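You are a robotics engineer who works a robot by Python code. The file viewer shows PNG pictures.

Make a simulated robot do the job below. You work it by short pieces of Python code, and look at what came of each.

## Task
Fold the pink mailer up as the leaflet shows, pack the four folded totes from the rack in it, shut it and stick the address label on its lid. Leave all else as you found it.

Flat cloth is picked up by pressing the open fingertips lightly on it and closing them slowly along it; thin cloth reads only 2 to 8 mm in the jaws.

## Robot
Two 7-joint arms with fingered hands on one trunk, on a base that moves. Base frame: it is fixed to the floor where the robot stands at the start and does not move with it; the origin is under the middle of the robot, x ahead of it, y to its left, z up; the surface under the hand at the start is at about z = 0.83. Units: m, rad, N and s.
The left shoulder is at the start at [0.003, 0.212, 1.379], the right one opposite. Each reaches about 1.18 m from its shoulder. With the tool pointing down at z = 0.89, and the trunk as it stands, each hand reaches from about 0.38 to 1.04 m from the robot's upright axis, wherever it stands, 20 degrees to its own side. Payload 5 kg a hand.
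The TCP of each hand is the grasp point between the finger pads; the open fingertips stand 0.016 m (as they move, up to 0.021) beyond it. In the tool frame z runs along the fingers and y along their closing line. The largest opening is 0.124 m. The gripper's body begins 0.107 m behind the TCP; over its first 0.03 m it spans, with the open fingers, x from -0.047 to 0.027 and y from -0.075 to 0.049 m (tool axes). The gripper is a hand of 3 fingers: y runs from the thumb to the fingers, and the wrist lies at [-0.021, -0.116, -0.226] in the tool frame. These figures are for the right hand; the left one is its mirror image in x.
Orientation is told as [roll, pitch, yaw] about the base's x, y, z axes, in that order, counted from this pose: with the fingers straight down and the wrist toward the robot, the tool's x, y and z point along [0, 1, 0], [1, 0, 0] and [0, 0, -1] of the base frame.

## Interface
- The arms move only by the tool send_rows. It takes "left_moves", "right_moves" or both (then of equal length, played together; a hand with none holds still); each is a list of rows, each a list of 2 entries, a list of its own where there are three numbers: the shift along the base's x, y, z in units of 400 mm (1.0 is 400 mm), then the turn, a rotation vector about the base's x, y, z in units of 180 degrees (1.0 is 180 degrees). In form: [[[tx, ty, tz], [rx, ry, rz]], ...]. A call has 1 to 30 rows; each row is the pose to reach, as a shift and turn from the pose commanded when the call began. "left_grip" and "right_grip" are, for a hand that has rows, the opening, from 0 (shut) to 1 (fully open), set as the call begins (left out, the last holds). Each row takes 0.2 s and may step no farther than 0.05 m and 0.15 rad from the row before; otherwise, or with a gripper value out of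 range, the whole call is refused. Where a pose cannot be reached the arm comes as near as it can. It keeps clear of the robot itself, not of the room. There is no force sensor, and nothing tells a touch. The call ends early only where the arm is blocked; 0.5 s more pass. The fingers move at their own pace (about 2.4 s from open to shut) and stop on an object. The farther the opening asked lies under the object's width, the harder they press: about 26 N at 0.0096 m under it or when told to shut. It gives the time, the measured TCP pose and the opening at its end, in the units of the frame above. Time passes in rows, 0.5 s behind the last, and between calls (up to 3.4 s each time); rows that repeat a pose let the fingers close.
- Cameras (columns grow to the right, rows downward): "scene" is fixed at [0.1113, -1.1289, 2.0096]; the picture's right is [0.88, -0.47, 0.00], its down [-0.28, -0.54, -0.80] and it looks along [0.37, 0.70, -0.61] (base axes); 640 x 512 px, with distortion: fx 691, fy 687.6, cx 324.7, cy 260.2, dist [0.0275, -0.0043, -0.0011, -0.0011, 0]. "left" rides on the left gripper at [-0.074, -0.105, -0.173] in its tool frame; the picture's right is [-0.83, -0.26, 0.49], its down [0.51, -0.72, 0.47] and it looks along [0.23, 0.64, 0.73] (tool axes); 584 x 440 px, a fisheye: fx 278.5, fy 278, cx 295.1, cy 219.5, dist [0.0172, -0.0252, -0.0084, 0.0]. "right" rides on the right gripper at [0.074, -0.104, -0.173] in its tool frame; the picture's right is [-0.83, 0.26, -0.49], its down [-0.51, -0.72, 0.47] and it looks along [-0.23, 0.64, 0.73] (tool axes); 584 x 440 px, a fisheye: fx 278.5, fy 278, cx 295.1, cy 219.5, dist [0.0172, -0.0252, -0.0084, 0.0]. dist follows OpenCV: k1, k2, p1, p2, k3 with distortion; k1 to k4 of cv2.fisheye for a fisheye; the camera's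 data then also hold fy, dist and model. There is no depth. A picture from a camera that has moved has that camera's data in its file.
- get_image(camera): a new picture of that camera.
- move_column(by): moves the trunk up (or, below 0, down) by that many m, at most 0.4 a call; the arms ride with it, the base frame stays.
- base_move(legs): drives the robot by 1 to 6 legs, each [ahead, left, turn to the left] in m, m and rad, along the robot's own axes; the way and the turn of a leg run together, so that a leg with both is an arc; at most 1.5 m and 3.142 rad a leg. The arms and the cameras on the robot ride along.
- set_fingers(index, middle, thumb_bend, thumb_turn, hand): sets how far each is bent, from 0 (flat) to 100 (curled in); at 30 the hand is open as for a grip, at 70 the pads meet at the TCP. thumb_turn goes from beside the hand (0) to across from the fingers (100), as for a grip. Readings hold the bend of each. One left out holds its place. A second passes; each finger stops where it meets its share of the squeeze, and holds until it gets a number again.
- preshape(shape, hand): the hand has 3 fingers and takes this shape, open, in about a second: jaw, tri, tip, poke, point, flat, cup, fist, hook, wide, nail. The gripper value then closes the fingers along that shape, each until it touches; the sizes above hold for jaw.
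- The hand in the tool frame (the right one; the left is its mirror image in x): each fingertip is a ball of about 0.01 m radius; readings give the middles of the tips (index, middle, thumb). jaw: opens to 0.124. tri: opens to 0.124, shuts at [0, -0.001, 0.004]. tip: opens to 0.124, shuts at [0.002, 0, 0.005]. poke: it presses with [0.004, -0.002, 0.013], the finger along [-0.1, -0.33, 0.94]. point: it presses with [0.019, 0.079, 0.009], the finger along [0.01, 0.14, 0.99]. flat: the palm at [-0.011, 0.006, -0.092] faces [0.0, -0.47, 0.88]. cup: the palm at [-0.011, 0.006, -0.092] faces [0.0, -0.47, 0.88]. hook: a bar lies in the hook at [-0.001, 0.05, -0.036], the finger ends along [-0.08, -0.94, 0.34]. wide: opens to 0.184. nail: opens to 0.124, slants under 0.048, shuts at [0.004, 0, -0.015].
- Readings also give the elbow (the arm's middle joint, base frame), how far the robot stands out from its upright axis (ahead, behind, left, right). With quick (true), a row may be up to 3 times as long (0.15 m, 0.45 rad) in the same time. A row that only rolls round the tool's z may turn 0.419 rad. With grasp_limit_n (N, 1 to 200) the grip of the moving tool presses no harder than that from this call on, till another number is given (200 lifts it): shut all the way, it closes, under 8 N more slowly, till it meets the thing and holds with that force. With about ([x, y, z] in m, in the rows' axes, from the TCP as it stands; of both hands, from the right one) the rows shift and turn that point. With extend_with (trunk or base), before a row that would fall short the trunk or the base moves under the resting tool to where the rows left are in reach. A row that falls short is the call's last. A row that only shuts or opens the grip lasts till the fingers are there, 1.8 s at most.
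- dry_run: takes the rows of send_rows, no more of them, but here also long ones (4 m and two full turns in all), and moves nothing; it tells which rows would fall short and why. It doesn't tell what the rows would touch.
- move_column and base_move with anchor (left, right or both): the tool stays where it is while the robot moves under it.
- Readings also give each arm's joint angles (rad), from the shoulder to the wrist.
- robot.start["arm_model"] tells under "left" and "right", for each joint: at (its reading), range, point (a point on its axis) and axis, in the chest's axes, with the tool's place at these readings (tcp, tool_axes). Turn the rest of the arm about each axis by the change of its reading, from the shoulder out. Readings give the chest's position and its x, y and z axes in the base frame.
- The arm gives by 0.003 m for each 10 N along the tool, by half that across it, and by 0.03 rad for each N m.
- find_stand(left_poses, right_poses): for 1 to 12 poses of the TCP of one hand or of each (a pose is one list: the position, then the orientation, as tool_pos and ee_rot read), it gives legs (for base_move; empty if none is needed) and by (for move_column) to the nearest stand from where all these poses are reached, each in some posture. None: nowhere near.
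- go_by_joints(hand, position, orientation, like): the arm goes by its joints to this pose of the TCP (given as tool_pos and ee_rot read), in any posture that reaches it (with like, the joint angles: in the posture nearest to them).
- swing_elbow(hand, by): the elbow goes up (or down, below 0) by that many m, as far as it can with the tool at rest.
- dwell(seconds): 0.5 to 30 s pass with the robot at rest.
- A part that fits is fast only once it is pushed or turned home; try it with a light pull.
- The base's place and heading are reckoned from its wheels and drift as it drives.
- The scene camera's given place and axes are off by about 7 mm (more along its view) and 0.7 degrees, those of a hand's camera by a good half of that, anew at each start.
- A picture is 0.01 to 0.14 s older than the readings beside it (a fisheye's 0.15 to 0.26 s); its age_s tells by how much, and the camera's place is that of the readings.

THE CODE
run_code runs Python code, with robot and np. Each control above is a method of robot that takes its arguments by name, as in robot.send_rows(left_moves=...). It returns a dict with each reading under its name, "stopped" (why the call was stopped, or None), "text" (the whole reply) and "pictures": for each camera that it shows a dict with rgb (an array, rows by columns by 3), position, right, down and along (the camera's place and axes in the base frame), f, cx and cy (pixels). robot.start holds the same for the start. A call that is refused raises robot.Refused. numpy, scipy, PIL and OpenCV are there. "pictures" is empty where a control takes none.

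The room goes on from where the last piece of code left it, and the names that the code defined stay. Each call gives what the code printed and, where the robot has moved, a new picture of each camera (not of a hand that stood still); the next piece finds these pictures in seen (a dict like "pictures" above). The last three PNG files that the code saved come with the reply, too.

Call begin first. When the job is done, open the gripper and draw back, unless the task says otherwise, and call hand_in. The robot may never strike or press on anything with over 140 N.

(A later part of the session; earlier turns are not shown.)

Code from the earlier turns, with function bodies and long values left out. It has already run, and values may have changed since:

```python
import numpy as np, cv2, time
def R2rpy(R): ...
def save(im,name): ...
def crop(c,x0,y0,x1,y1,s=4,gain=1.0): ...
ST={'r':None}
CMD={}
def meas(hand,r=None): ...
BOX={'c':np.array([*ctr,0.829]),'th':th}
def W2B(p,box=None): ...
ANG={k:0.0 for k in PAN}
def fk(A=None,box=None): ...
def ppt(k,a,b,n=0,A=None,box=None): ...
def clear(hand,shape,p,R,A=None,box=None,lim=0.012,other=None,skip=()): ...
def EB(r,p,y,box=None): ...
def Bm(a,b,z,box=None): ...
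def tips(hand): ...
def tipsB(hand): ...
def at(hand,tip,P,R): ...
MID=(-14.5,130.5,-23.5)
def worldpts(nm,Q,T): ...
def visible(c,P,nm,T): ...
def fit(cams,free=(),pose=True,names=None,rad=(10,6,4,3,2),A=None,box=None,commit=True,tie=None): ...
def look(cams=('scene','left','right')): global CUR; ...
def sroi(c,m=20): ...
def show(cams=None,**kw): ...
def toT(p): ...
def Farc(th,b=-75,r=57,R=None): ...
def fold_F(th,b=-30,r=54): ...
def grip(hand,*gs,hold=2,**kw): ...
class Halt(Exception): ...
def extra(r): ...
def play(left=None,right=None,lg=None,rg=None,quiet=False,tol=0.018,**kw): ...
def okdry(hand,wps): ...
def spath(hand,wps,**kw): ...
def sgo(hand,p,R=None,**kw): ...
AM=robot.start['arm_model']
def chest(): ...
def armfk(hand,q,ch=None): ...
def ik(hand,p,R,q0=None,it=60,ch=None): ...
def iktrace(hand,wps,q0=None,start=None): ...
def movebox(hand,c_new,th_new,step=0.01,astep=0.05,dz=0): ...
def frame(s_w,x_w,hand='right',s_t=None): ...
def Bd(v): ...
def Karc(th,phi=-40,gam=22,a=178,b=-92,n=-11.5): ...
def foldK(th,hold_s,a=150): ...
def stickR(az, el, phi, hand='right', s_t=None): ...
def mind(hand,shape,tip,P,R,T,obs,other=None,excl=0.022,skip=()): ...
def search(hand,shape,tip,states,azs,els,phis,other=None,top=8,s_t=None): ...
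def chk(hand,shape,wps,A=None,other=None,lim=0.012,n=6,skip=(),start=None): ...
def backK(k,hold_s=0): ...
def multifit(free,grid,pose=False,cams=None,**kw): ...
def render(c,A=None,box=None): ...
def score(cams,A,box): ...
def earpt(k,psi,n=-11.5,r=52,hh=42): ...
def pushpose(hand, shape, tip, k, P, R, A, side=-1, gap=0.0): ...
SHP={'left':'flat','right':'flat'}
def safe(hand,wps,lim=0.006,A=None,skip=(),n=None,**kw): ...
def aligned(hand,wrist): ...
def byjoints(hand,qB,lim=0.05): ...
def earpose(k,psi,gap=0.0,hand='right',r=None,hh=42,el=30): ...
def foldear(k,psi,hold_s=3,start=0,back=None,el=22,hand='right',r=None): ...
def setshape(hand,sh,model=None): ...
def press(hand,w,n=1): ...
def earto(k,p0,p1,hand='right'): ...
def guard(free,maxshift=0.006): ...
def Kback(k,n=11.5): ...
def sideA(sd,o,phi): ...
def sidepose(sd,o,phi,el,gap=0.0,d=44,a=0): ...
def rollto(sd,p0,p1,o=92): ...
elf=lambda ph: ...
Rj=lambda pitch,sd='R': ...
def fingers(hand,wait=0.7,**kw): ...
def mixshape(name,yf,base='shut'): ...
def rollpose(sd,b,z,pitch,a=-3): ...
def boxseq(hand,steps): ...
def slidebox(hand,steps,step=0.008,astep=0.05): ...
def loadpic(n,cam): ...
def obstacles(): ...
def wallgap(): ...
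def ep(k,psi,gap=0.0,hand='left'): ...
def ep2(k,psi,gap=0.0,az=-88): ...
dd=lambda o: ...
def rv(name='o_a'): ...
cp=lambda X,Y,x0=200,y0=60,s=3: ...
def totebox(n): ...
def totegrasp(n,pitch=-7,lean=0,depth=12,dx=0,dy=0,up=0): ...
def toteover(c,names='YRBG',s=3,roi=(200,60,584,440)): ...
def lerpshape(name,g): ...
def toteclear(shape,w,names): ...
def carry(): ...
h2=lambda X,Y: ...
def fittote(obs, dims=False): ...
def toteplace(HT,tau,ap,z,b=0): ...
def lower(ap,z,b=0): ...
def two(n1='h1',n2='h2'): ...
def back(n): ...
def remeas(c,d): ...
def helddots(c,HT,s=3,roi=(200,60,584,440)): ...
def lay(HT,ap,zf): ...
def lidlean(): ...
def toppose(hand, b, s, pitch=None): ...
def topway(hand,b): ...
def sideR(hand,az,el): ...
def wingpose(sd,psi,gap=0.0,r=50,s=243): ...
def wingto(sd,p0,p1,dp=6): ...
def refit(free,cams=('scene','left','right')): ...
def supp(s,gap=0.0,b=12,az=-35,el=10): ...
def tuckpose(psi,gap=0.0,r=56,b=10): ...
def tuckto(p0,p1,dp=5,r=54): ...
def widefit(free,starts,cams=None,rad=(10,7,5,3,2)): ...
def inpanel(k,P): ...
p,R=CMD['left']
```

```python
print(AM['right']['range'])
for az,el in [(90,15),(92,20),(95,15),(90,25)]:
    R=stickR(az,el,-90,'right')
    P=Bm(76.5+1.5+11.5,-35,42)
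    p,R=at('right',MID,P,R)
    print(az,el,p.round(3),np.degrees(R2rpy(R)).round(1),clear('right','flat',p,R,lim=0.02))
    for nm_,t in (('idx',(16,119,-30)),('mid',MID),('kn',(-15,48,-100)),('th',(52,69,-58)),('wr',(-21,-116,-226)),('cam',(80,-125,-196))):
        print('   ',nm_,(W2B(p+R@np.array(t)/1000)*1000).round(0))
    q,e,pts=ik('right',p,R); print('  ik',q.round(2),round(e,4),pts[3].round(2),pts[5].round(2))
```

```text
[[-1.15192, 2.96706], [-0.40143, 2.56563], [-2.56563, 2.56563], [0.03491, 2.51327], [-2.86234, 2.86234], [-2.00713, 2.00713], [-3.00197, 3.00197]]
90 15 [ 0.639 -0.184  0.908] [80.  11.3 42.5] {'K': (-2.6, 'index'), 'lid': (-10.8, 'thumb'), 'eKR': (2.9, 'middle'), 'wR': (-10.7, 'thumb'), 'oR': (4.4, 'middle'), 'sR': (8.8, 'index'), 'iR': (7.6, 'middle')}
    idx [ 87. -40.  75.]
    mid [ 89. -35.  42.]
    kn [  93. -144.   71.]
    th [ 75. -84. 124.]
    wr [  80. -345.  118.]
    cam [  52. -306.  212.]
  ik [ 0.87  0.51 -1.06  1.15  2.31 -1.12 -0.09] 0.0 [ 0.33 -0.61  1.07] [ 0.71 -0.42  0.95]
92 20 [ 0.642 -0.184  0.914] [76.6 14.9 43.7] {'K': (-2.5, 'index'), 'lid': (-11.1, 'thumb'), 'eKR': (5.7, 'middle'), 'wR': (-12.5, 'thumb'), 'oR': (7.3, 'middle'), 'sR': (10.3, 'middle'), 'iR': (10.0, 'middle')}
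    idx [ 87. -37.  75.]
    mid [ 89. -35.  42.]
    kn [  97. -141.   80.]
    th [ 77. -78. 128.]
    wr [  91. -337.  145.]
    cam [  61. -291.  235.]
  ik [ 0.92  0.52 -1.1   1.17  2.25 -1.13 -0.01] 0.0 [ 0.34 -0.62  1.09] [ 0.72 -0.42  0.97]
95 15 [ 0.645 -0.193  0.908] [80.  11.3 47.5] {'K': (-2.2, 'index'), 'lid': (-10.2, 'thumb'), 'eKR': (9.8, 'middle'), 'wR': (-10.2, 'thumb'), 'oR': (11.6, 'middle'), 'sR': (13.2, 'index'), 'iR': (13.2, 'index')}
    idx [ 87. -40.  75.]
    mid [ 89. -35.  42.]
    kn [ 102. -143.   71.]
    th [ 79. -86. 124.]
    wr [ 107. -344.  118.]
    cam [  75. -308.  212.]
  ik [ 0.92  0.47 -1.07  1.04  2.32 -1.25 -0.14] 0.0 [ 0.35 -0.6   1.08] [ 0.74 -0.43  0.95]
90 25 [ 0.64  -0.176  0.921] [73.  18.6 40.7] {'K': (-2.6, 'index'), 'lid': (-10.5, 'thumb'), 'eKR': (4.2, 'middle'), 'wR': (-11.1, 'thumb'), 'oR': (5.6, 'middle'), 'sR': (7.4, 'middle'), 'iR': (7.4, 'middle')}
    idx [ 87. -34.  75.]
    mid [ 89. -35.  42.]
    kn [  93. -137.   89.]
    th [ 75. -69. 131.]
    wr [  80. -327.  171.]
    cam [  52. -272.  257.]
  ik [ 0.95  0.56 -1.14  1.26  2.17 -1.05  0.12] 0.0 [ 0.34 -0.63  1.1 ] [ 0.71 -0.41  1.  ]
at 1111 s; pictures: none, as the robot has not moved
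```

```python
for az,el,ph in [(90,10,-110),(92,10,-110),(92,10,-115),(90,8,-115),(92,12,-120),(95,10,-110)]:
    R=stickR(az,el,ph,'right')
    P=Bm(76.5+1.5+11,-30,48)
    p,R=at('right',MID,P,R)
    print(az,el,ph,p.round(3),np.degrees(R2rpy(R)).round(1),clear('right','flat',p,R,lim=0.03,A={'lid':0}))
    print('   ',{nm_:(W2B(p+R@np.array(t)/1000)*1000).round(0).tolist() for nm_,t in (('idx',(16,119,-30)),('kn',(-15,48,-100)),('th',(52,69,-58)),('wr',(-21,-116,-226)),('cam',(80,-125,-196)))})
    q,e,pts=ik('right',p,R); print('  ik',q.round(2),round(e,4),pts[3].round(2),pts[5].round(2))
print(SHP, CMD['left'][0], tipsB('left'), tipsB('right'))
```

```text
90 10 -110 [ 0.65  -0.176  0.941] [98.6 20.6 43.3] {'K': (-0.4, 'middle'), 'lid': (-1.0, 'thumb'), 'eKR': (2.3, 'middle'), 'wR': (-1.0, 'thumb'), 'oR': (3.6, 'middle'), 'sR': (10.0, 'middle'), 'iR': (6.7, 'middle')}
    {'idx': [97.0, -38.0, 79.0], 'kn': [92.0, -141.0, 66.0], 'th': [98.0, -86.0, 126.0], 'wr': [78.0, -345.0, 100.0], 'cam': [86.0, -314.0, 201.0]}
  ik [ 0.81  0.47 -0.94  1.12  2.38 -1.18  0.18] 0.0 [ 0.32 -0.6   1.05] [ 0.71 -0.42  0.93]
92 10 -110 [ 0.653 -0.18   0.941] [98.6 20.6 45.3] {'K': (-0.4, 'middle'), 'lid': (1.7, 'thumb'), 'eKR': (5.3, 'middle'), 'wR': (1.7, 'thumb'), 'oR': (6.6, 'middle'), 'sR': (12.6, 'middle'), 'iR': (9.5, 'middle')}
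    {'idx': [97.0, -37.0, 79.0], 'kn': [96.0, -141.0, 66.0], 'th': [100.0, -86.0, 126.0], 'wr': [89.0, -345.0, 100.0], 'cam': [96.0, -314.0, 201.0]}
  ik [ 0.83  0.45 -0.95  1.07  2.38 -1.23  0.16] 0.0 [ 0.33 -0.59  1.06] [ 0.72 -0.43  0.93]
92 10 -115 [ 0.657 -0.179  0.949] [102.6  23.8  46. ] {'K': (-0.4, 'middle'), 'lid': (6.8, 'thumb'), 'eKR': (5.2, 'middle'), 'wR': (6.8, 'thumb'), 'oR': (6.5, 'middle'), 'sR': (12.6, 'middle'), 'iR': (9.3, 'middle')}
    {'idx': [100.0, -37.0, 79.0], 'kn': [96.0, -141.0, 66.0], 'th': [106.0, -86.0, 125.0], 'wr': [89.0, -345.0, 101.0], 'cam': [105.0, -313.0, 201.0]}
  ik [ 0.82  0.45 -0.93  1.08  2.38 -1.23  0.25] 0.0 [ 0.33 -0.59  1.05] [ 0.72 -0.42  0.93]
90 8 -115 [ 0.655 -0.178  0.946] [104.   22.3  44.5] {'K': (-0.4, 'middle'), 'lid': (5.2, 'thumb'), 'eKR': (2.3, 'middle'), 'wR': (5.2, 'thumb'), 'oR': (3.4, 'middle'), 'sR': (11.9, 'middle'), 'iR': (6.6, 'middle')}
    {'idx': [99.0, -39.0, 78.0], 'kn': [92.0, -142.0, 62.0], 'th': [104.0, -89.0, 123.0], 'wr': [78.0, -346.0, 90.0], 'cam': [95.0, -319.0, 191.0]}
  ik [ 0.79  0.45 -0.91  1.09  2.4  -1.21  0.23] 0.0 [ 0.32 -0.59  1.04] [ 0.71 -0.43  0.92]
92 12 -120 [ 0.663 -0.175  0.959] [105.3  28.6  46.2] {'K': (-0.4, 'middle'), 'lid': (7.8, 'middle'), 'eKR': (4.9, 'middle'), 'wR': (9.3, 'middle'), 'oR': (6.3, 'middle'), 'sR': (11.2, 'middle'), 'iR': (9.1, 'middle')}
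    {'idx': [102.0, -36.0, 78.0], 'kn': [96.0, -140.0, 69.0], 'th': [112.0, -83.0, 126.0], 'wr': [89.0, -342.0, 113.0], 'cam': [113.0, -308.0, 210.0]}
  ik [ 0.82  0.46 -0.93  1.11  2.36 -1.21  0.38] 0.0 [ 0.32 -0.59  1.05] [ 0.72 -0.42  0.94]
95 10 -110 [ 0.656 -0.185  0.941] [98.6 20.6 48.3] {'K': (-0.4, 'middle'), 'lid': (5.6, 'thumb'), 'eKR': (9.7, 'middle'), 'wR': (5.6, 'thumb'), 'oR': (11.1, 'middle'), 'sR': (16.4, 'middle'), 'iR': (13.7, 'middle')}
    {'idx': [98.0, -37.0, 79.0], 'kn': [102.0, -140.0, 66.0], 'th': [103.0, -85.0, 126.0], 'wr': [106.0, -344.0, 100.0], 'cam': [111.0, -313.0, 201.0]}
  ik [ 0.86  0.43 -0.97  1.    2.39 -1.31  0.14] 0.0 [ 0.34 -0.58  1.06] [ 0.74 -0.43  0.93]
{'left': 'jaw', 'right': 'g30'} [ 0.60801062 -0.0880062   1.02303019] [[ -9.9  37.3 200.9]
 [-13.5  40.  176.5]
 [-91.6 -81.7 192.8]] [[ 62.2  19.3 326.2]
 [ 62.7  -4.5 326.4]
 [  5.7   9.8 326.9]]
at 1111 s; pictures: none, as the robot has not moved
```

```python
p,R=CMD['left']
safe('left',[(p+Bd([-0.05,0.035,0.01]),R),(p+Bd([-0.10,0.14,0.04]),R)],lim=0.004)
print(wallgap(), ST['r']['left_elbow'])
p,R=CMD['right']
w=[(p+Bd([-0.03,-0.05,0.0]),R),(Bm(-10,-250,320),R),(Bm(-10,-290,240),EB(20,0,10))]
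iktrace('right',w)
safe('right',w,lim=0.01)
```

```text
left pos [0.5198 0.06   1.063 ] rpy [-80.    0.   51.5] err mm [-1.9 -0.8 -0. ] deg [ 0.   0.  -0.1] gap 0.1149 bend [31.0, 30.0, 34.0, 97.0]
elbow [0.1309 0.4749 1.2841] wall gap 0.056
0.05612159283935925 [0.1309, 0.4749, 1.2841]
  q [ 1.65  0.41 -1.5   1.93  0.86 -1.62  1.53] err 0.000 margin 0.39 elbow [ 0.48 -0.56  1.36] wrist [ 0.54 -0.13  1.38]
  q [ 1.62  0.88 -1.49  2.2   0.87 -1.48  1.39] err 0.000 margin 0.32 elbow [ 0.36 -0.75  1.35] wrist [ 0.5  -0.34  1.37]
  q [ 1.41  1.12 -1.47  2.14  0.96 -0.89  1.22] err 0.000 margin 0.32 elbow [ 0.26 -0.82  1.31] wrist [ 0.52 -0.47  1.28]
right pos [ 0.6249 -0.3633  1.0711] rpy [20.  -0.1  4.8] err mm [-1.1 -1.6  0.6] deg [ 0.  -0.1  0.2] gap 0.0379 bend [59.0, 58.0, 58.0, 100.0]
at 1118 s; pictures: scene, right, left
```

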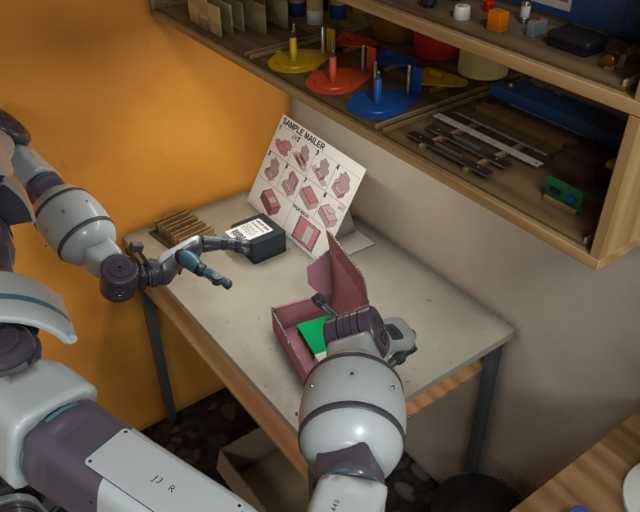

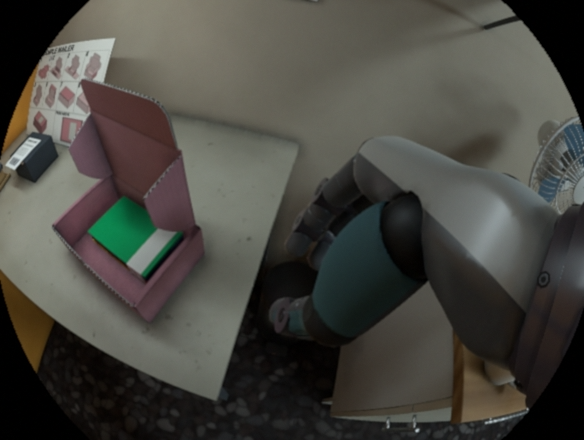

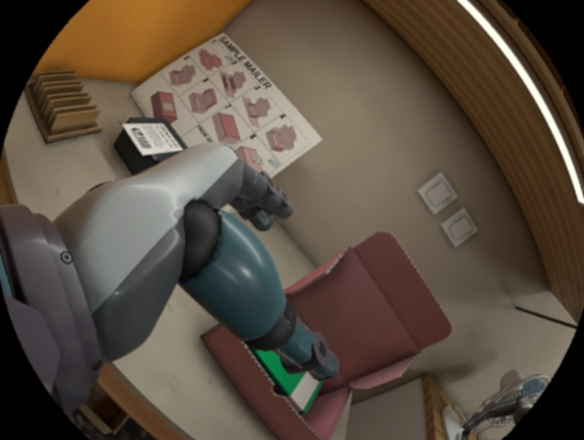

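```python
refit(['lid','T','wL','wR','F'])
show(['right','scene'])
setshape('right','flat')
print(ST['r']['right_fingertips'])
def stoppose(gap=0.0,b=-30,z=48,az=93,el=10,ph=-118):
    return at('right',MID,ppt('K',76.5+z,b,-(11+gap*1000)),stickR(az,el,ph,'right'))
print(W2B(ppt('K',76.5+48,-30,-11))*1000)
w=[at('right',MID,Bm(130,-200,140),stickR(70,30,-70,'right')),at('right',MID,Bm(135,-120,90),stickR(90,15,-112,'right')),stoppose(0.03)]
iktrace('right',w)
print(chk('right','flat',w,lim=0.025))
```

```text
fit: c [ 0.6656 -0.0711  0.8305] th -6.25 {'lid': 6.0, 'T': 8.4, 'wL': 98.2, 'wR': 98.8, 'F': 85.5} n 1897 med px 0.46 shift [ 2.2  2.9 -0.8]
right flat [0.0, 0.0, 70.0, 0.0] [[0.0163, 0.1187, -0.0307], [-0.0152, 0.131, -0.0237], [0.0514, 0.0694, -0.058]]
[[0.0163, 0.1187, -0.0307], [-0.0152, 0.131, -0.0237], [0.0514, 0.0694, -0.058]]
[ 88.89586229 -30.          48.55860466]
  q [ 1.16  0.95 -1.37  1.63  2.17 -0.71  0.15] err 0.000 margin 0.49 elbow [ 0.29 -0.78  1.23] wrist [ 0.64 -0.53  1.12]
  q [ 0.99  0.62 -1.13  1.11  2.54 -1.2   0.23] err 0.000 margin 0.32 elbow [ 0.34 -0.66  1.13] wrist [ 0.74 -0.51  1.  ]
  q [ 0.93  0.42 -1.07  0.93  2.52 -1.26  0.23] err 0.000 margin 0.34 elbow [ 0.36 -0.57  1.08] wrist [ 0.75 -0.43  0.93]
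chk right {}
None
at 1125 s; pictures: scene, right, o_right.png, o_scene.png
```

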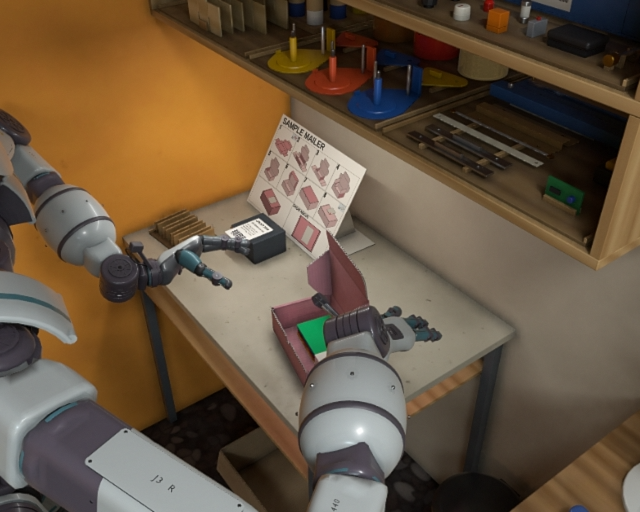

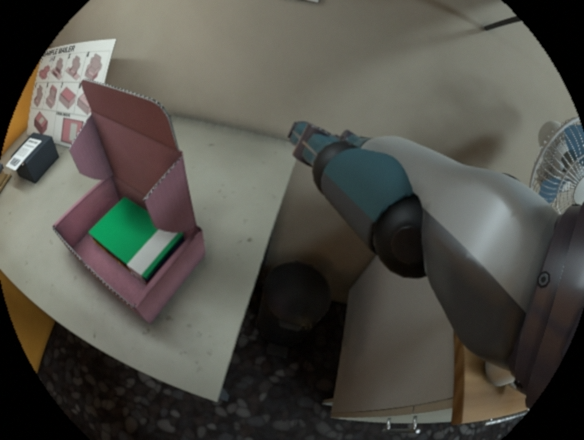

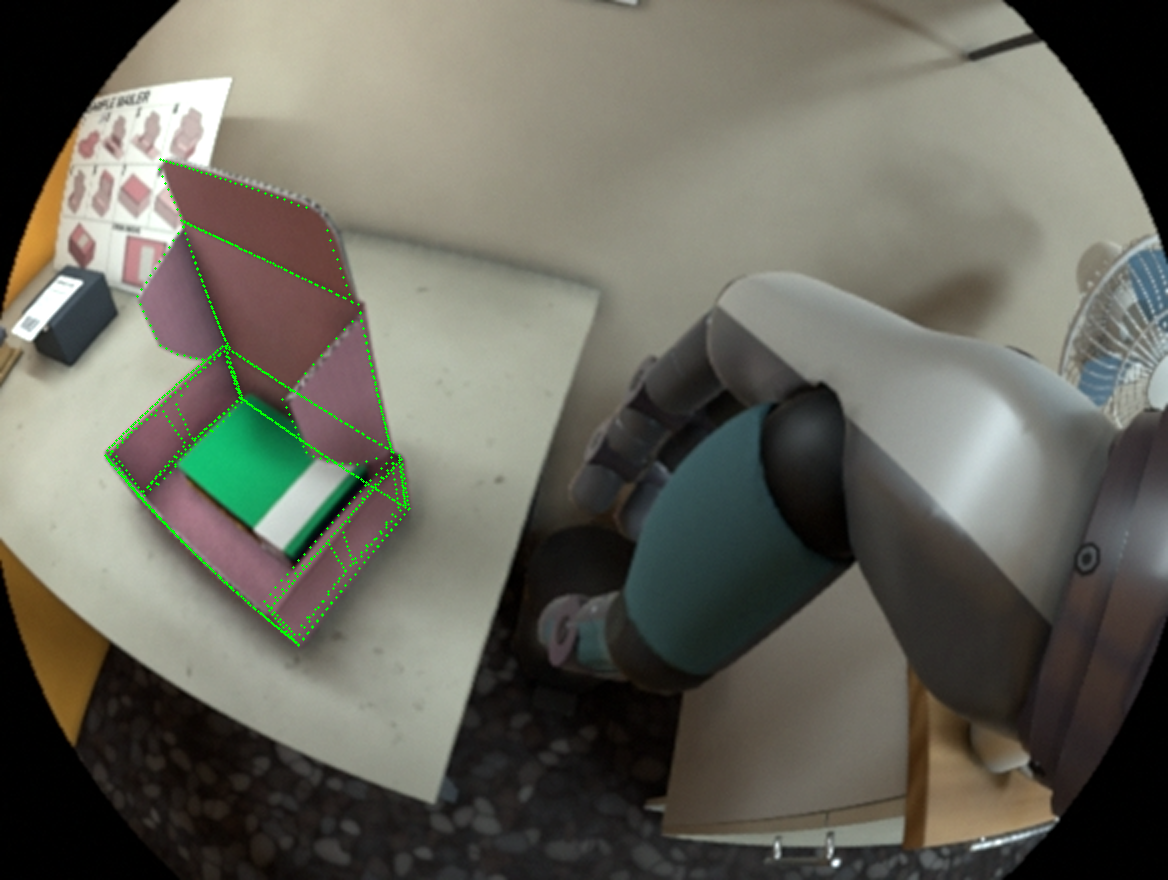

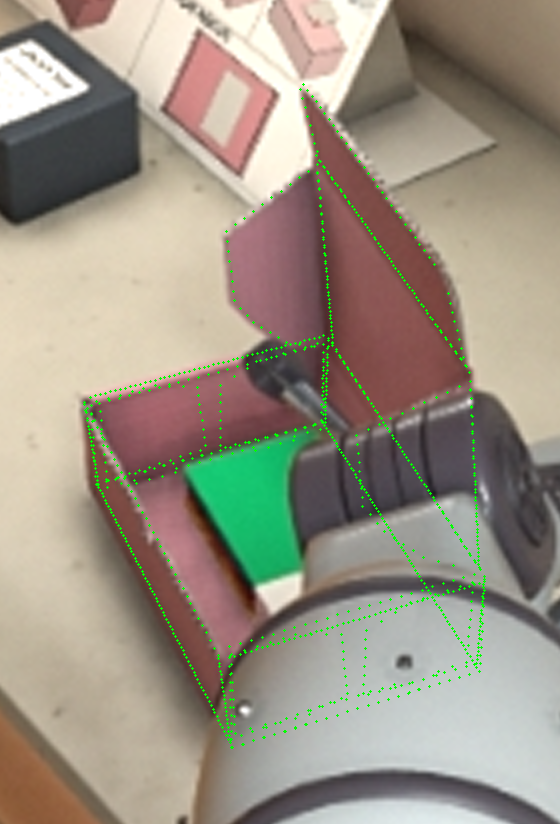

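```python
safe('right',w,lim=0.012)
print(ST['r']['right_elbow'],ST['r']['right_joint angles'])
refit(['lid','T','wL','wR','F']); show(['scene','right'])
```

```text
right pos [ 0.6901 -0.1804  0.9524] rpy [105.3  25.7  46.7] err mm [-2.  -0.4 -0.6] deg [ 0.1  0.1 -0. ] gap 0.1191 bend [0.0, 0.0, 70.0, 0.0]
[0.3522, -0.5676, 1.0697] [0.897, 0.405, -0.983, 0.941, 2.445, -1.283, 0.255]
fit: c [ 0.6652 -0.0723  0.8305] th -5.44 {'lid': 5.1, 'T': 5.6, 'wL': 97.3, 'wR': 94.1, 'F': 83.8} n 1854 med px 0.48 shift [-0.4 -1.2  0.8]
at 1131 s; pictures: scene, right, o_scene.png, o_right.png
```

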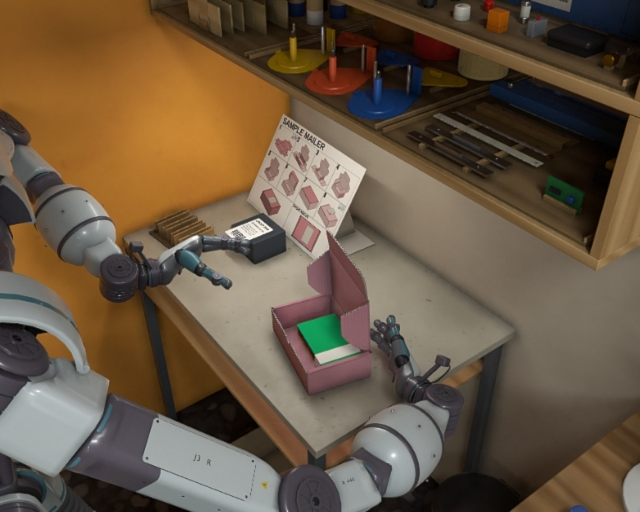

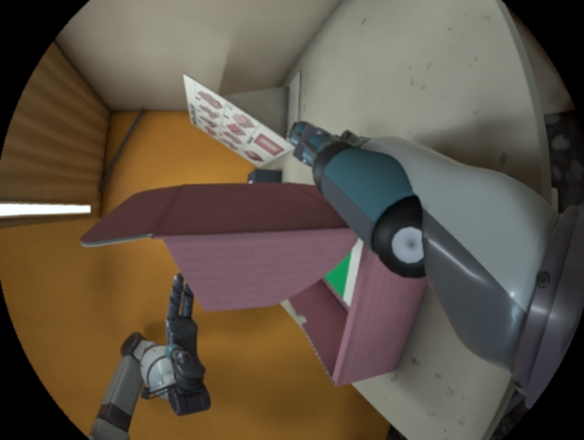

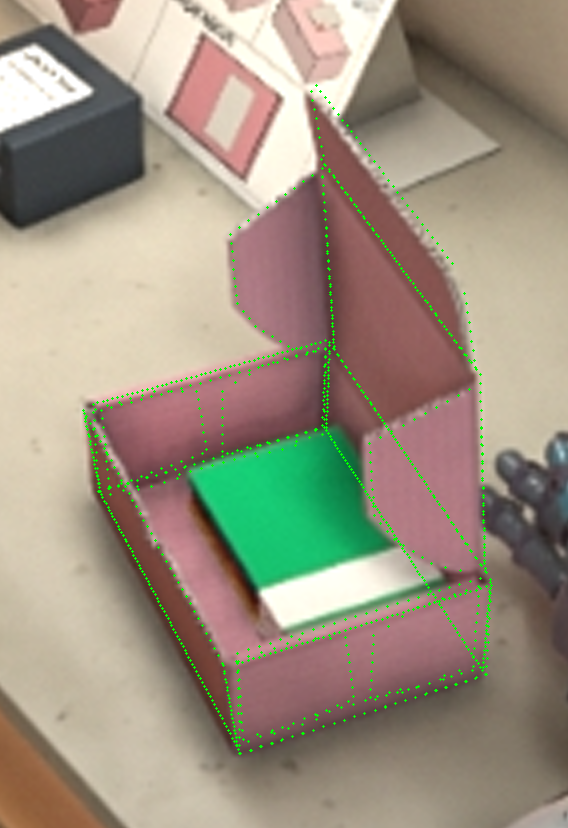

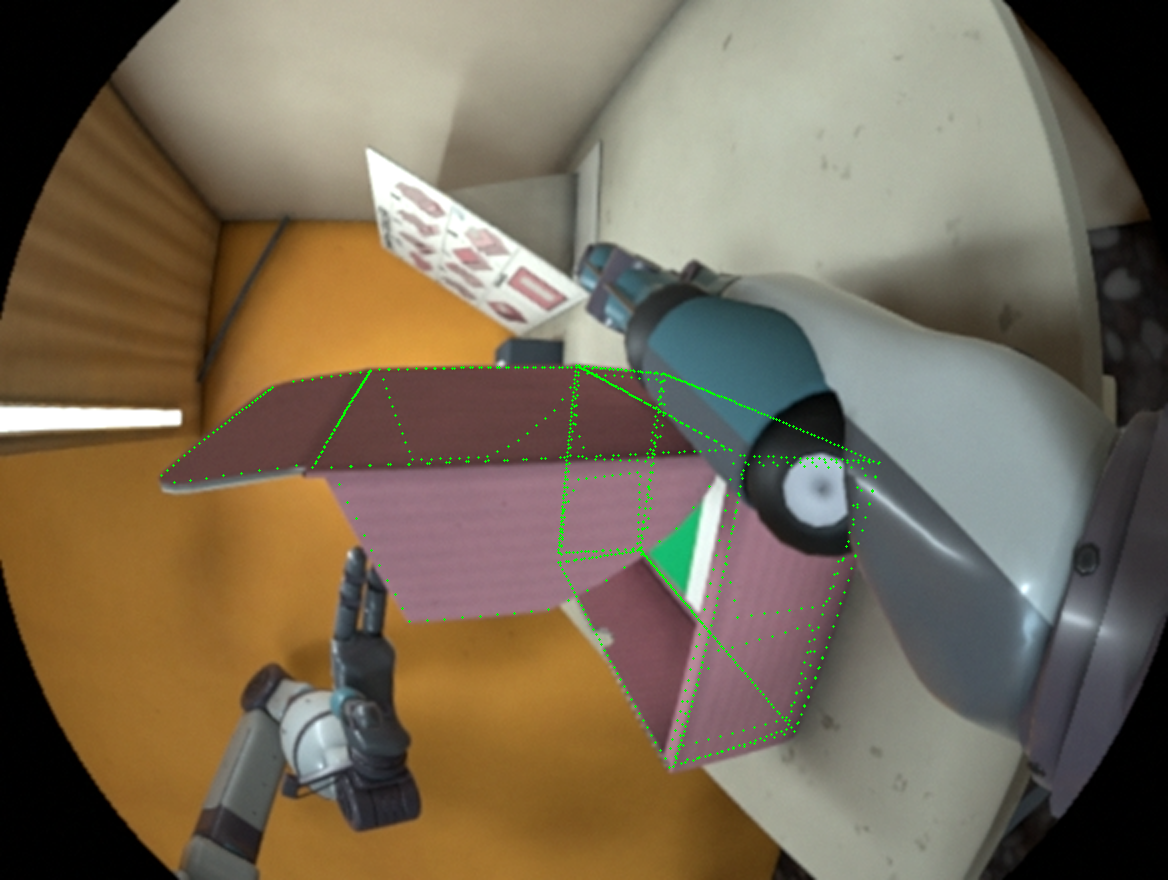

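```python
sgo('right',*stoppose(0.001),step=0.008)
print(tipsB('right'))
def pinchT(psi,lid=None,r=55,b=-45,k=1.0,pt=None):
    lid=ANG['lid'] if lid is None else lid
    if pt is None: pt=-6-(ANG['K']+lid-90)-psi*k
    return at('left',(-1.5,0,4.3),ppt('T',299.5+r,b,0,{'T':psi,'lid':lid}),EB(0,pt,0))
w0=[(np.array([0.53,0.03,1.08]),EB(-40,-20,25)),(Bm(-70,0,250),EB(0,-35,0)),(Bm(0,-45,262),EB(0,-35,0)),(Bm(35,-45,296),EB(0,-30,0)),(Bm(58,-45,296),EB(0,-22,0)),pinchT(7)]
q=iktrace('left',w0)
chk('left','jaw',w0,other=('flat',*meas('right')),lim=0.015)
for psi in (7,30,50,65,75,85):
    p,R=pinchT(psi,3); print(psi,p.round(3),np.degrees(R2rpy(R)).round(0),clear('left','g00',p,R,A={'T':psi,'lid':3},lim=0.02,other=('flat',*meas('right'))))
iktrace('left',[pinchT(s,3) for s in (30,50,65,75,85)],q0=q,start=w0[-1])
```

```text
right pos [ 0.6626 -0.1806  0.9545] rpy [105.1  25.7  47.6] err mm [-1.8 -2.5  0.6] deg [ 0.1 -0.   0.1] gap 0.1191 bend [0.0, 0.0, 70.0, 0.0]
[[101.1 -40.3  79.5]
 [ 88.4 -32.3  48.5]
 [109.7 -87.9 125. ]]
  q [ 1.39  1.45 -1.84  2.48  2.86  0.82 -0.78] err 0.008 margin 0.00 elbow [0.11 0.49 1.34] wrist [0.32 0.13 1.19]
  q [ 1.68  0.96 -2.08  2.42  2.86  1.36 -1.29] err 0.068 margin 0.00 elbow [0.33 0.39 1.36] wrist [ 0.37 -0.02  1.2 ]
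  q [ 1.31  0.86 -1.58  2.28  2.86  1.33 -1.58] err 0.113 margin 0.00 elbow [0.34 0.36 1.25] wrist [ 0.43 -0.08  1.21]
  q [ 1.02  0.76 -1.07  2.24  2.86  1.36 -1.98] err 0.215 margin 0.00 elbow [0.32 0.32 1.16] wrist [ 0.47 -0.08  1.27]
  q [ 0.74  0.44 -0.59  2.16  2.86  1.49 -2.48] err 0.245 margin 0.00 elbow [0.3  0.2  1.04] wrist [ 0.51 -0.08  1.3 ]
  q [ 0.56 -0.06 -0.19  2.07  2.86  1.58 -3.  ] err 0.114 margin 0.00 elbow [ 0.26 -0.02  0.96] wrist [ 0.54 -0.09  1.3 ]
chk left {(2, 'T'): (-1.6, 'index'), (3, 'T'): (5.1, 'index')}
7 [ 0.727 -0.125  1.113] [ -0. -14.  -5.] {'T': (-0.9, 'middle')}
30 [ 0.705 -0.123  1.105] [  0. -37.  -5.] {'T': (-0.9, 'middle')}
50 [ 0.689 -0.121  1.091] [ -0. -57.  -5.] {'T': (-0.9, 'index')}
65 [ 0.681 -0.121  1.078] [  0. -72.  -5.] {'T': (-0.9, 'index')}
75 [ 0.678 -0.12   1.068] [ -0. -82.  -5.] {'T': (-0.9, 'middle')}
85 [ 0.677 -0.12   1.058] [180. -88. 175.] {'T': (-0.9, 'index')}
  q [ 0.42  0.26 -0.41  2.18  2.86  1.14 -2.68] err 0.115 margin 0.00 elbow [0.19 0.13 0.94] wrist [ 0.48 -0.08  1.22]
  q [ 0.26  0.36 -0.48  2.15  2.54  0.7  -2.28] err 0.000 margin 0.06 elbow [0.12 0.17 0.93] wrist [ 0.44 -0.08  1.12]
  q [ 0.06  0.05 -0.24  2.04  1.94  0.16 -1.96] err 0.000 margin 0.41 elbow [0.03 0.03 0.9 ] wrist [ 0.43 -0.08  1.04]
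  q [ 0.01 -0.3   0.03  1.93  2.26 -0.36 -2.48] err 0.000 margin 0.11 elbow [ 0.01 -0.12  0.92] wrist [ 0.44 -0.08  0.98]
  q [ 0.03 -0.3   0.07  1.8   2.55 -0.61 -2.75] err 0.000 margin 0.10 elbow [ 0.02 -0.12  0.92] wrist [ 0.46 -0.08  0.93]
at 1134 s; pictures: scene, right
```

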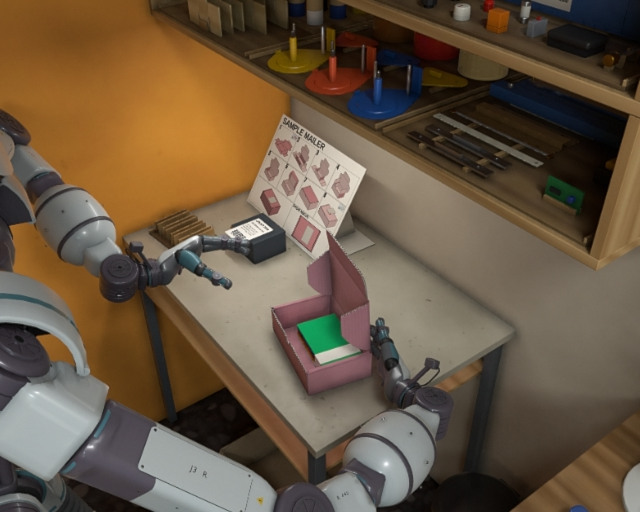

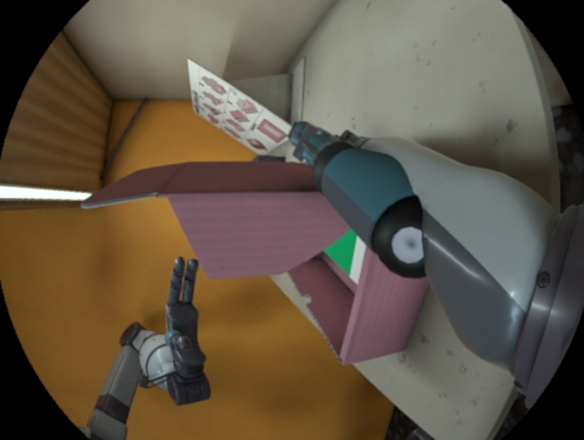

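```python
print(ST['r']['left_joint angles'])
q0=np.array([1.2,0.6,-1.4,2.0,0.9,-1.0,1.4])
pA,RA=np.array([0.56,0.12,1.12]),EB(0,-35,0)
qB,e,pts=ik('left',pA,RA,q0); print(qB.round(2),e,pts[3].round(2),pts[5].round(2))
q=np.array(ST['r']['left_joint angles'])
for s in np.linspace(0,1,9):
    p,R,pts,_=armfk('left',q+(qB-q)*s); print(round(s,2),p.round(3),np.degrees(R2rpy(R)).round(0),pts[3].round(2),clear('left','jaw',p,R,lim=0.08))
w0=[(Bm(-70,0,270),EB(0,-35,0)),(Bm(-25,-45,290),EB(0,-35,0)),(Bm(35,-45,300),EB(0,-30,0)),(Bm(58,-45,298),EB(0,-22,0)),pinchT(7)]
q=iktrace('left',w0,q0=qB,start=(pA,RA))
chk('left','jaw',w0,other=('flat',*meas('right')),lim=0.015,start=(pA,RA))
iktrace('left',[pinchT(s,3) for s in (30,50,65,75,85)],q0=q,start=w0[-1])
```

```text
[1.002, 1.354, -1.775, 2.414, 2.327, 1.218, 0.291]
[ 1.09  1.54 -1.39  2.47 -0.14 -0.84  1.62] 3.174930488252667e-05 [0.07 0.49 1.36] [0.34 0.16 1.24]
0.0 [0.519 0.06  1.063] [-80.   0.  52.] [0.13 0.48 1.29] {}
0.12 [ 0.501 -0.011  1.129] [-89.  -5.  33.] [0.12 0.48 1.29] {}
0.25 [ 0.458 -0.067  1.159] [-89. -13.  15.] [0.12 0.48 1.3 ] {}
0.38 [ 0.413 -0.1    1.151] [-80. -17.  -2.] [0.11 0.49 1.31] {}
0.5 [ 0.388 -0.103  1.114] [-64. -18. -15.] [0.1  0.49 1.32] {}
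0.62 [ 0.397 -0.076  1.07 ] [-46. -15. -21.] [0.09 0.49 1.33] {}
0.75 [ 0.438 -0.023  1.044] [-28. -15. -20.] [0.09 0.49 1.34] {}
0.88 [0.5   0.047 1.058] [-12. -21. -14.] [0.08 0.49 1.35] {}
1.0 [0.56 0.12 1.12] [ -0. -35.  -5.] [0.07 0.49 1.36] {}
  q [ 1.12  1.02 -1.41  2.44 -0.12 -1.31  1.48] err 0.000 margin 0.03 elbow [0.26 0.41 1.23] wrist [ 0.37 -0.02  1.22]
  q [ 1.18  0.87 -1.38  2.35 -0.04 -1.37  1.43] err 0.000 margin 0.12 elbow [0.32 0.36 1.22] wrist [ 0.41 -0.07  1.24]
  q [ 1.26  0.82 -1.35  2.2   0.15 -1.31  1.35] err 0.000 margin 0.24 elbow [0.35 0.34 1.24] wrist [ 0.49 -0.08  1.27]
  q [ 1.33  0.78 -1.33  2.1   0.37 -1.3   1.27] err 0.000 margin 0.42 elbow [0.37 0.33 1.26] wrist [ 0.53 -0.08  1.29]
  q [ 1.34  0.76 -1.33  2.05  0.47 -1.31  1.23] err 0.000 margin 0.46 elbow [0.38 0.32 1.26] wrist [ 0.55 -0.09  1.3 ]
chk left {}
  q [ 1.19  0.82 -1.39  2.17 -0.09 -1.25  1.44] err 0.000 margin 0.34 elbow [0.34 0.34 1.21] wrist [ 0.48 -0.08  1.21]
  q [ 1.02  0.82 -1.44  2.15 -0.69 -1.23  1.66] err 0.000 margin 0.33 elbow [0.3  0.34 1.16] wrist [ 0.44 -0.08  1.12]
  q [ 0.92  0.79 -1.48  2.04 -1.11 -1.27  1.86] err 0.000 margin 0.41 elbow [0.29 0.33 1.13] wrist [ 0.43 -0.08  1.04]
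  q [ 0.88  0.75 -1.5   1.93 -1.35 -1.34  1.99] err 0.000 margin 0.58 elbow [0.28 0.32 1.11] wrist [ 0.44 -0.08  0.98]
  q [ 0.85  0.7  -1.51  1.8  -1.55 -1.43  2.11] err 0.000 margin 0.57 elbow [0.29 0.3  1.09] wrist [ 0.46 -0.08  0.93]
at 1134 s; pictures: none, as the robot has not moved
```

```python
pA,RA=Bm(-85,50,290),EB(0,-35,0)
qB,e,pts=ik('left',pA,RA,np.array([1.12,1.02,-1.41,2.44,-0.12,-1.31,1.48])); print(qB.round(2),e,pts[3].round(2),pts[5].round(2))
q=np.array(ST['r']['left_joint angles'])
print([toT(armfk('left',q+(qB-q)*s)[2][3])[1] for s in np.linspace(0,1,6)])
byjoints('left',qB,lim=0.04)
wallgap()
```

```text
[ 1.14  1.17 -1.39  2.48 -0.07 -1.21  1.49] 2.6929882556447763e-05 [0.21 0.44 1.27] [0.36 0.03 1.24]
[np.float64(849.1), np.float64(841.2), np.float64(832.7), np.float64(823.6), np.float64(814.1), np.float64(804.2)]
to [ 0.585 -0.014  1.12 ] [ -0. -35.  -5.] []
[] None [1.093, 1.171, -1.33, 2.485, -0.058, -1.211, 1.464]
left pos [ 0.5849 -0.0149  1.1221] rpy [  0.  -34.7  -5.4] err mm [-0.4 -0.4  1.6] deg [ 0.   0.3 -0. ] gap 0.1149 bend [31.0, 30.0, 34.0, 97.0]
elbow [0.2123 0.4449 1.2615] wall gap 0.098
at 1141 s; pictures: scene, left
```

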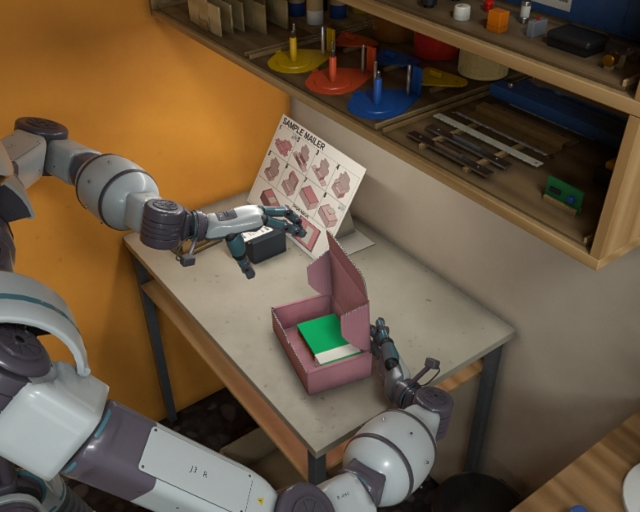

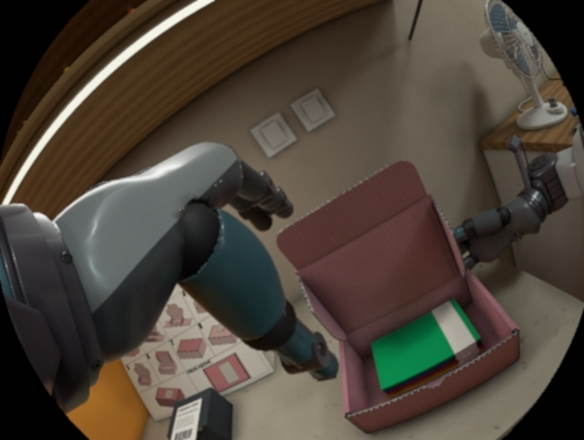

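```python
refit(['lid','T','wL','wR','F'])
w0=[(Bm(-25,-45,292),EB(0,-35,0)),(Bm(35,-45,302),EB(0,-30,0)),(Bm(58,-45,298),EB(0,-22,0)),pinchT(ANG['T'])]
safe('left',w0,lim=0.008)
grip('left',0.5,0.25); SHP['left']='g30'
print(tipsB('left'), [ (inpanel('T',t)).round(1) for t in tips('left')])
refit(['lid','T']); show(['right','left'])
```

```text
fit: c [ 0.6644 -0.0732  0.8305] th -5.53 {'lid': 5.2, 'T': 6.2, 'wL': 98.4, 'wR': 97.0, 'F': 85.3} n 1974 med px 0.49 shift [-0.8 -0.9 -0.1]
left pos [ 0.7183 -0.1266  1.1108] rpy [  0.  -15.5  -5.3] err mm [-0.2 -1.5 -1.6] deg [0.  0.3 0.2] gap 0.1149 bend [31.0, 30.0, 34.0, 97.0]
left gap 0.0308 [60.0, 60.0, 60.0, 100.0] [[-0.0081, 0.0247, 0.0051], [0.0165, 0.0245, 0.005], [0.0005, -0.0262, 0.0038]]
[[ 83.7 -55.  283.9]
 [ 83.3 -30.4 283.9]
 [ 34.3 -46.6 271.3]] [array([356.5, -55. , -24.4]), array([356.6, -30.4, -24. ]), array([352.5, -46.6,  26.4])]
fit: c [ 0.6637 -0.0745  0.8305] th -5.90 {'lid': 4.8, 'T': 7.1} n 1830 med px 0.48 shift [-0.8 -1.3 -0.4]
at 1152 s; pictures: scene, left, o_right.png, o_left.png
```

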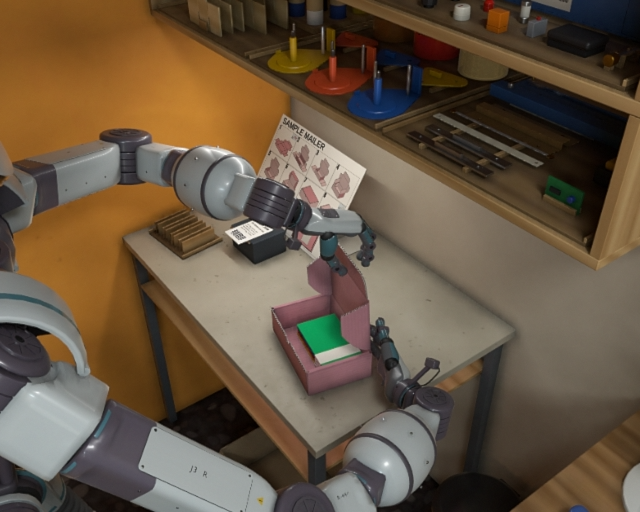

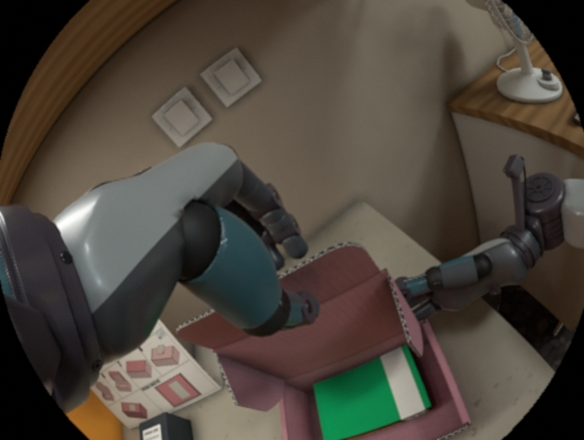

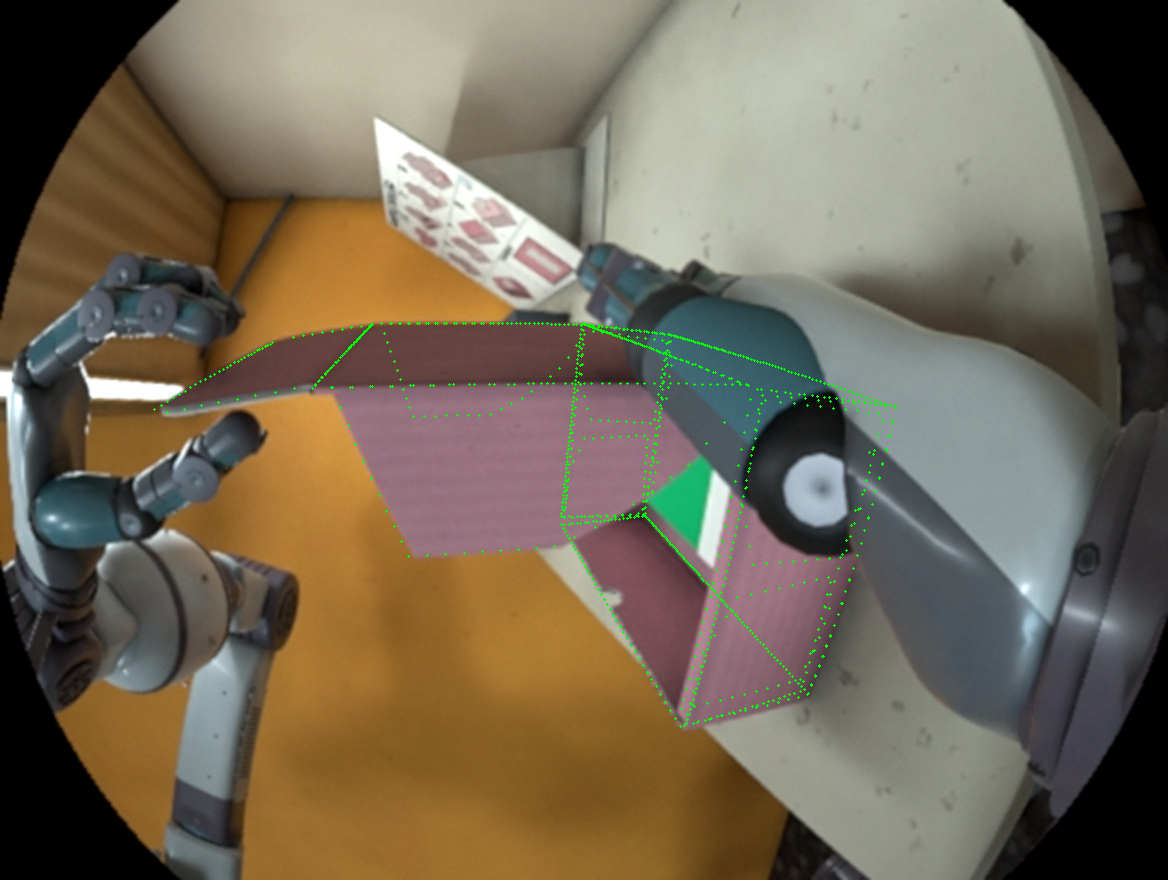

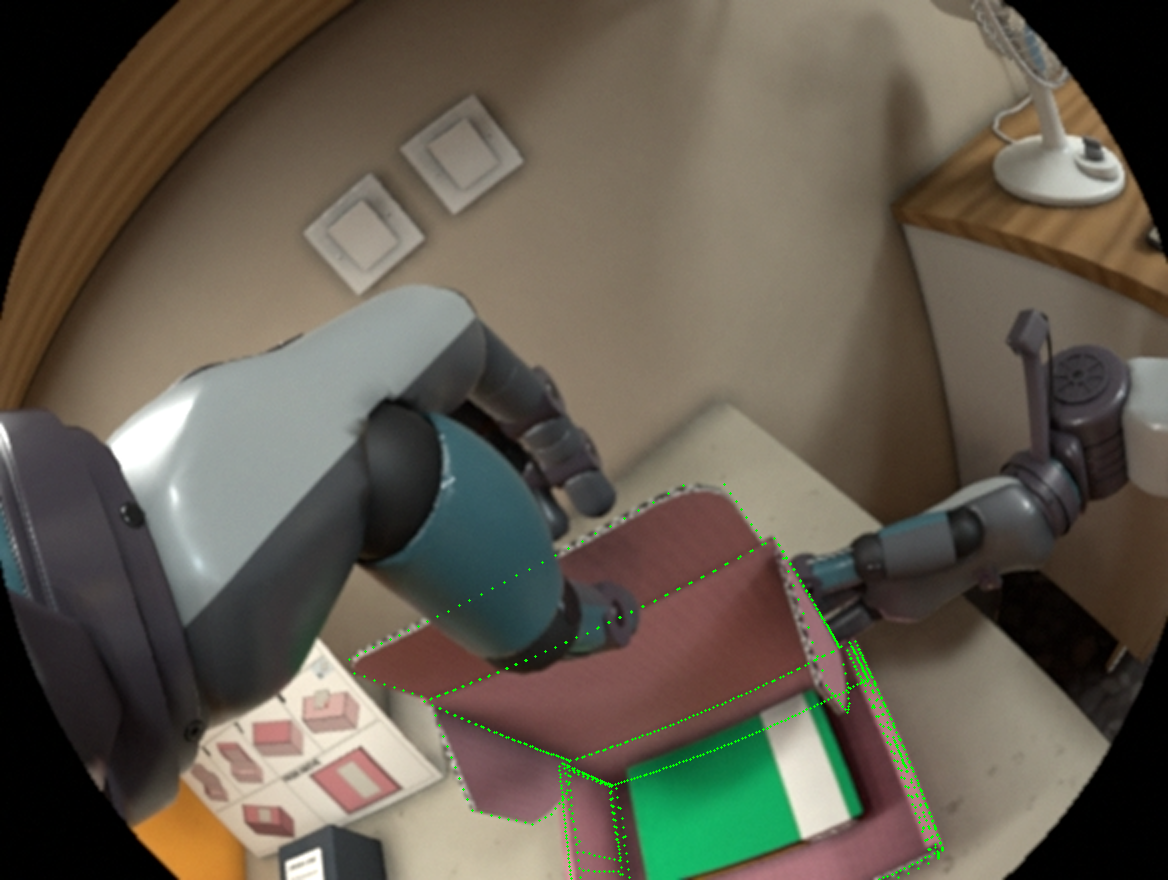

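```python
sgo('left',*pinchT(ANG['T'],r=53),step=0.005)
grip('left',0.12,0.05,0.0,hold=2,grasp_limit_n=15); SHP['left']='g00'
print([ (inpanel('T',t)).round(1) for t in tips('left')])
T0=ANG['T']; L0=ANG['lid']
ws=[pinchT(s,float(np.interp(s,[T0,30],[L0,3])),r=53) for s in np.arange(T0+4,36,4)]
spath('left',ws,step=0.01,astep=0.08)
ANG['T']=33; ANG['lid']=3
refit(['lid','T']); show(['right','scene'])
print([ (inpanel('T',t)).round(1) for t in tips('left')])
```

```text
left pos [ 0.7186 -0.1265  1.1095] rpy [ -0.2 -16.   -5.8] err mm [ 0.2  0.4 -0.9] deg [-0.1  0.2  0.1] gap 0.0311 bend [60.0, 60.0, 60.0, 100.0]
left gap 0.0011 [70.0, 70.0, 70.0, 100.0] [[-0.0086, 0.0091, 0.0044], [0.0147, 0.0092, 0.0048], [0.0001, -0.0093, 0.0027]]
[array([352.6, -55.7,  -9. ]), array([352.2, -32.4,  -9.1]), array([352.4, -47. ,   9.4])]
left pos [ 0.6977 -0.1254  1.1029] rpy [  0.1 -42.5  -6.1] err mm [-1.8 -0.5  2.7] deg [ 0.  -0.1 -0.1] gap 0.0011 bend [70.0, 70.0, 70.0, 100.0]
fit: c [ 0.6654 -0.0733  0.8305] th -5.30 {'lid': 7.9, 'T': 17.3} n 1578 med px 0.48 shift [1.7 1.2 0.6]
[array([353.5, -57.8,  -8.1]), array([353.6, -33.4,  -8.1]), array([348.8, -48.4,   9.3])]
at 1159 s; pictures: scene, left, o_right.png, o_scene.png
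```

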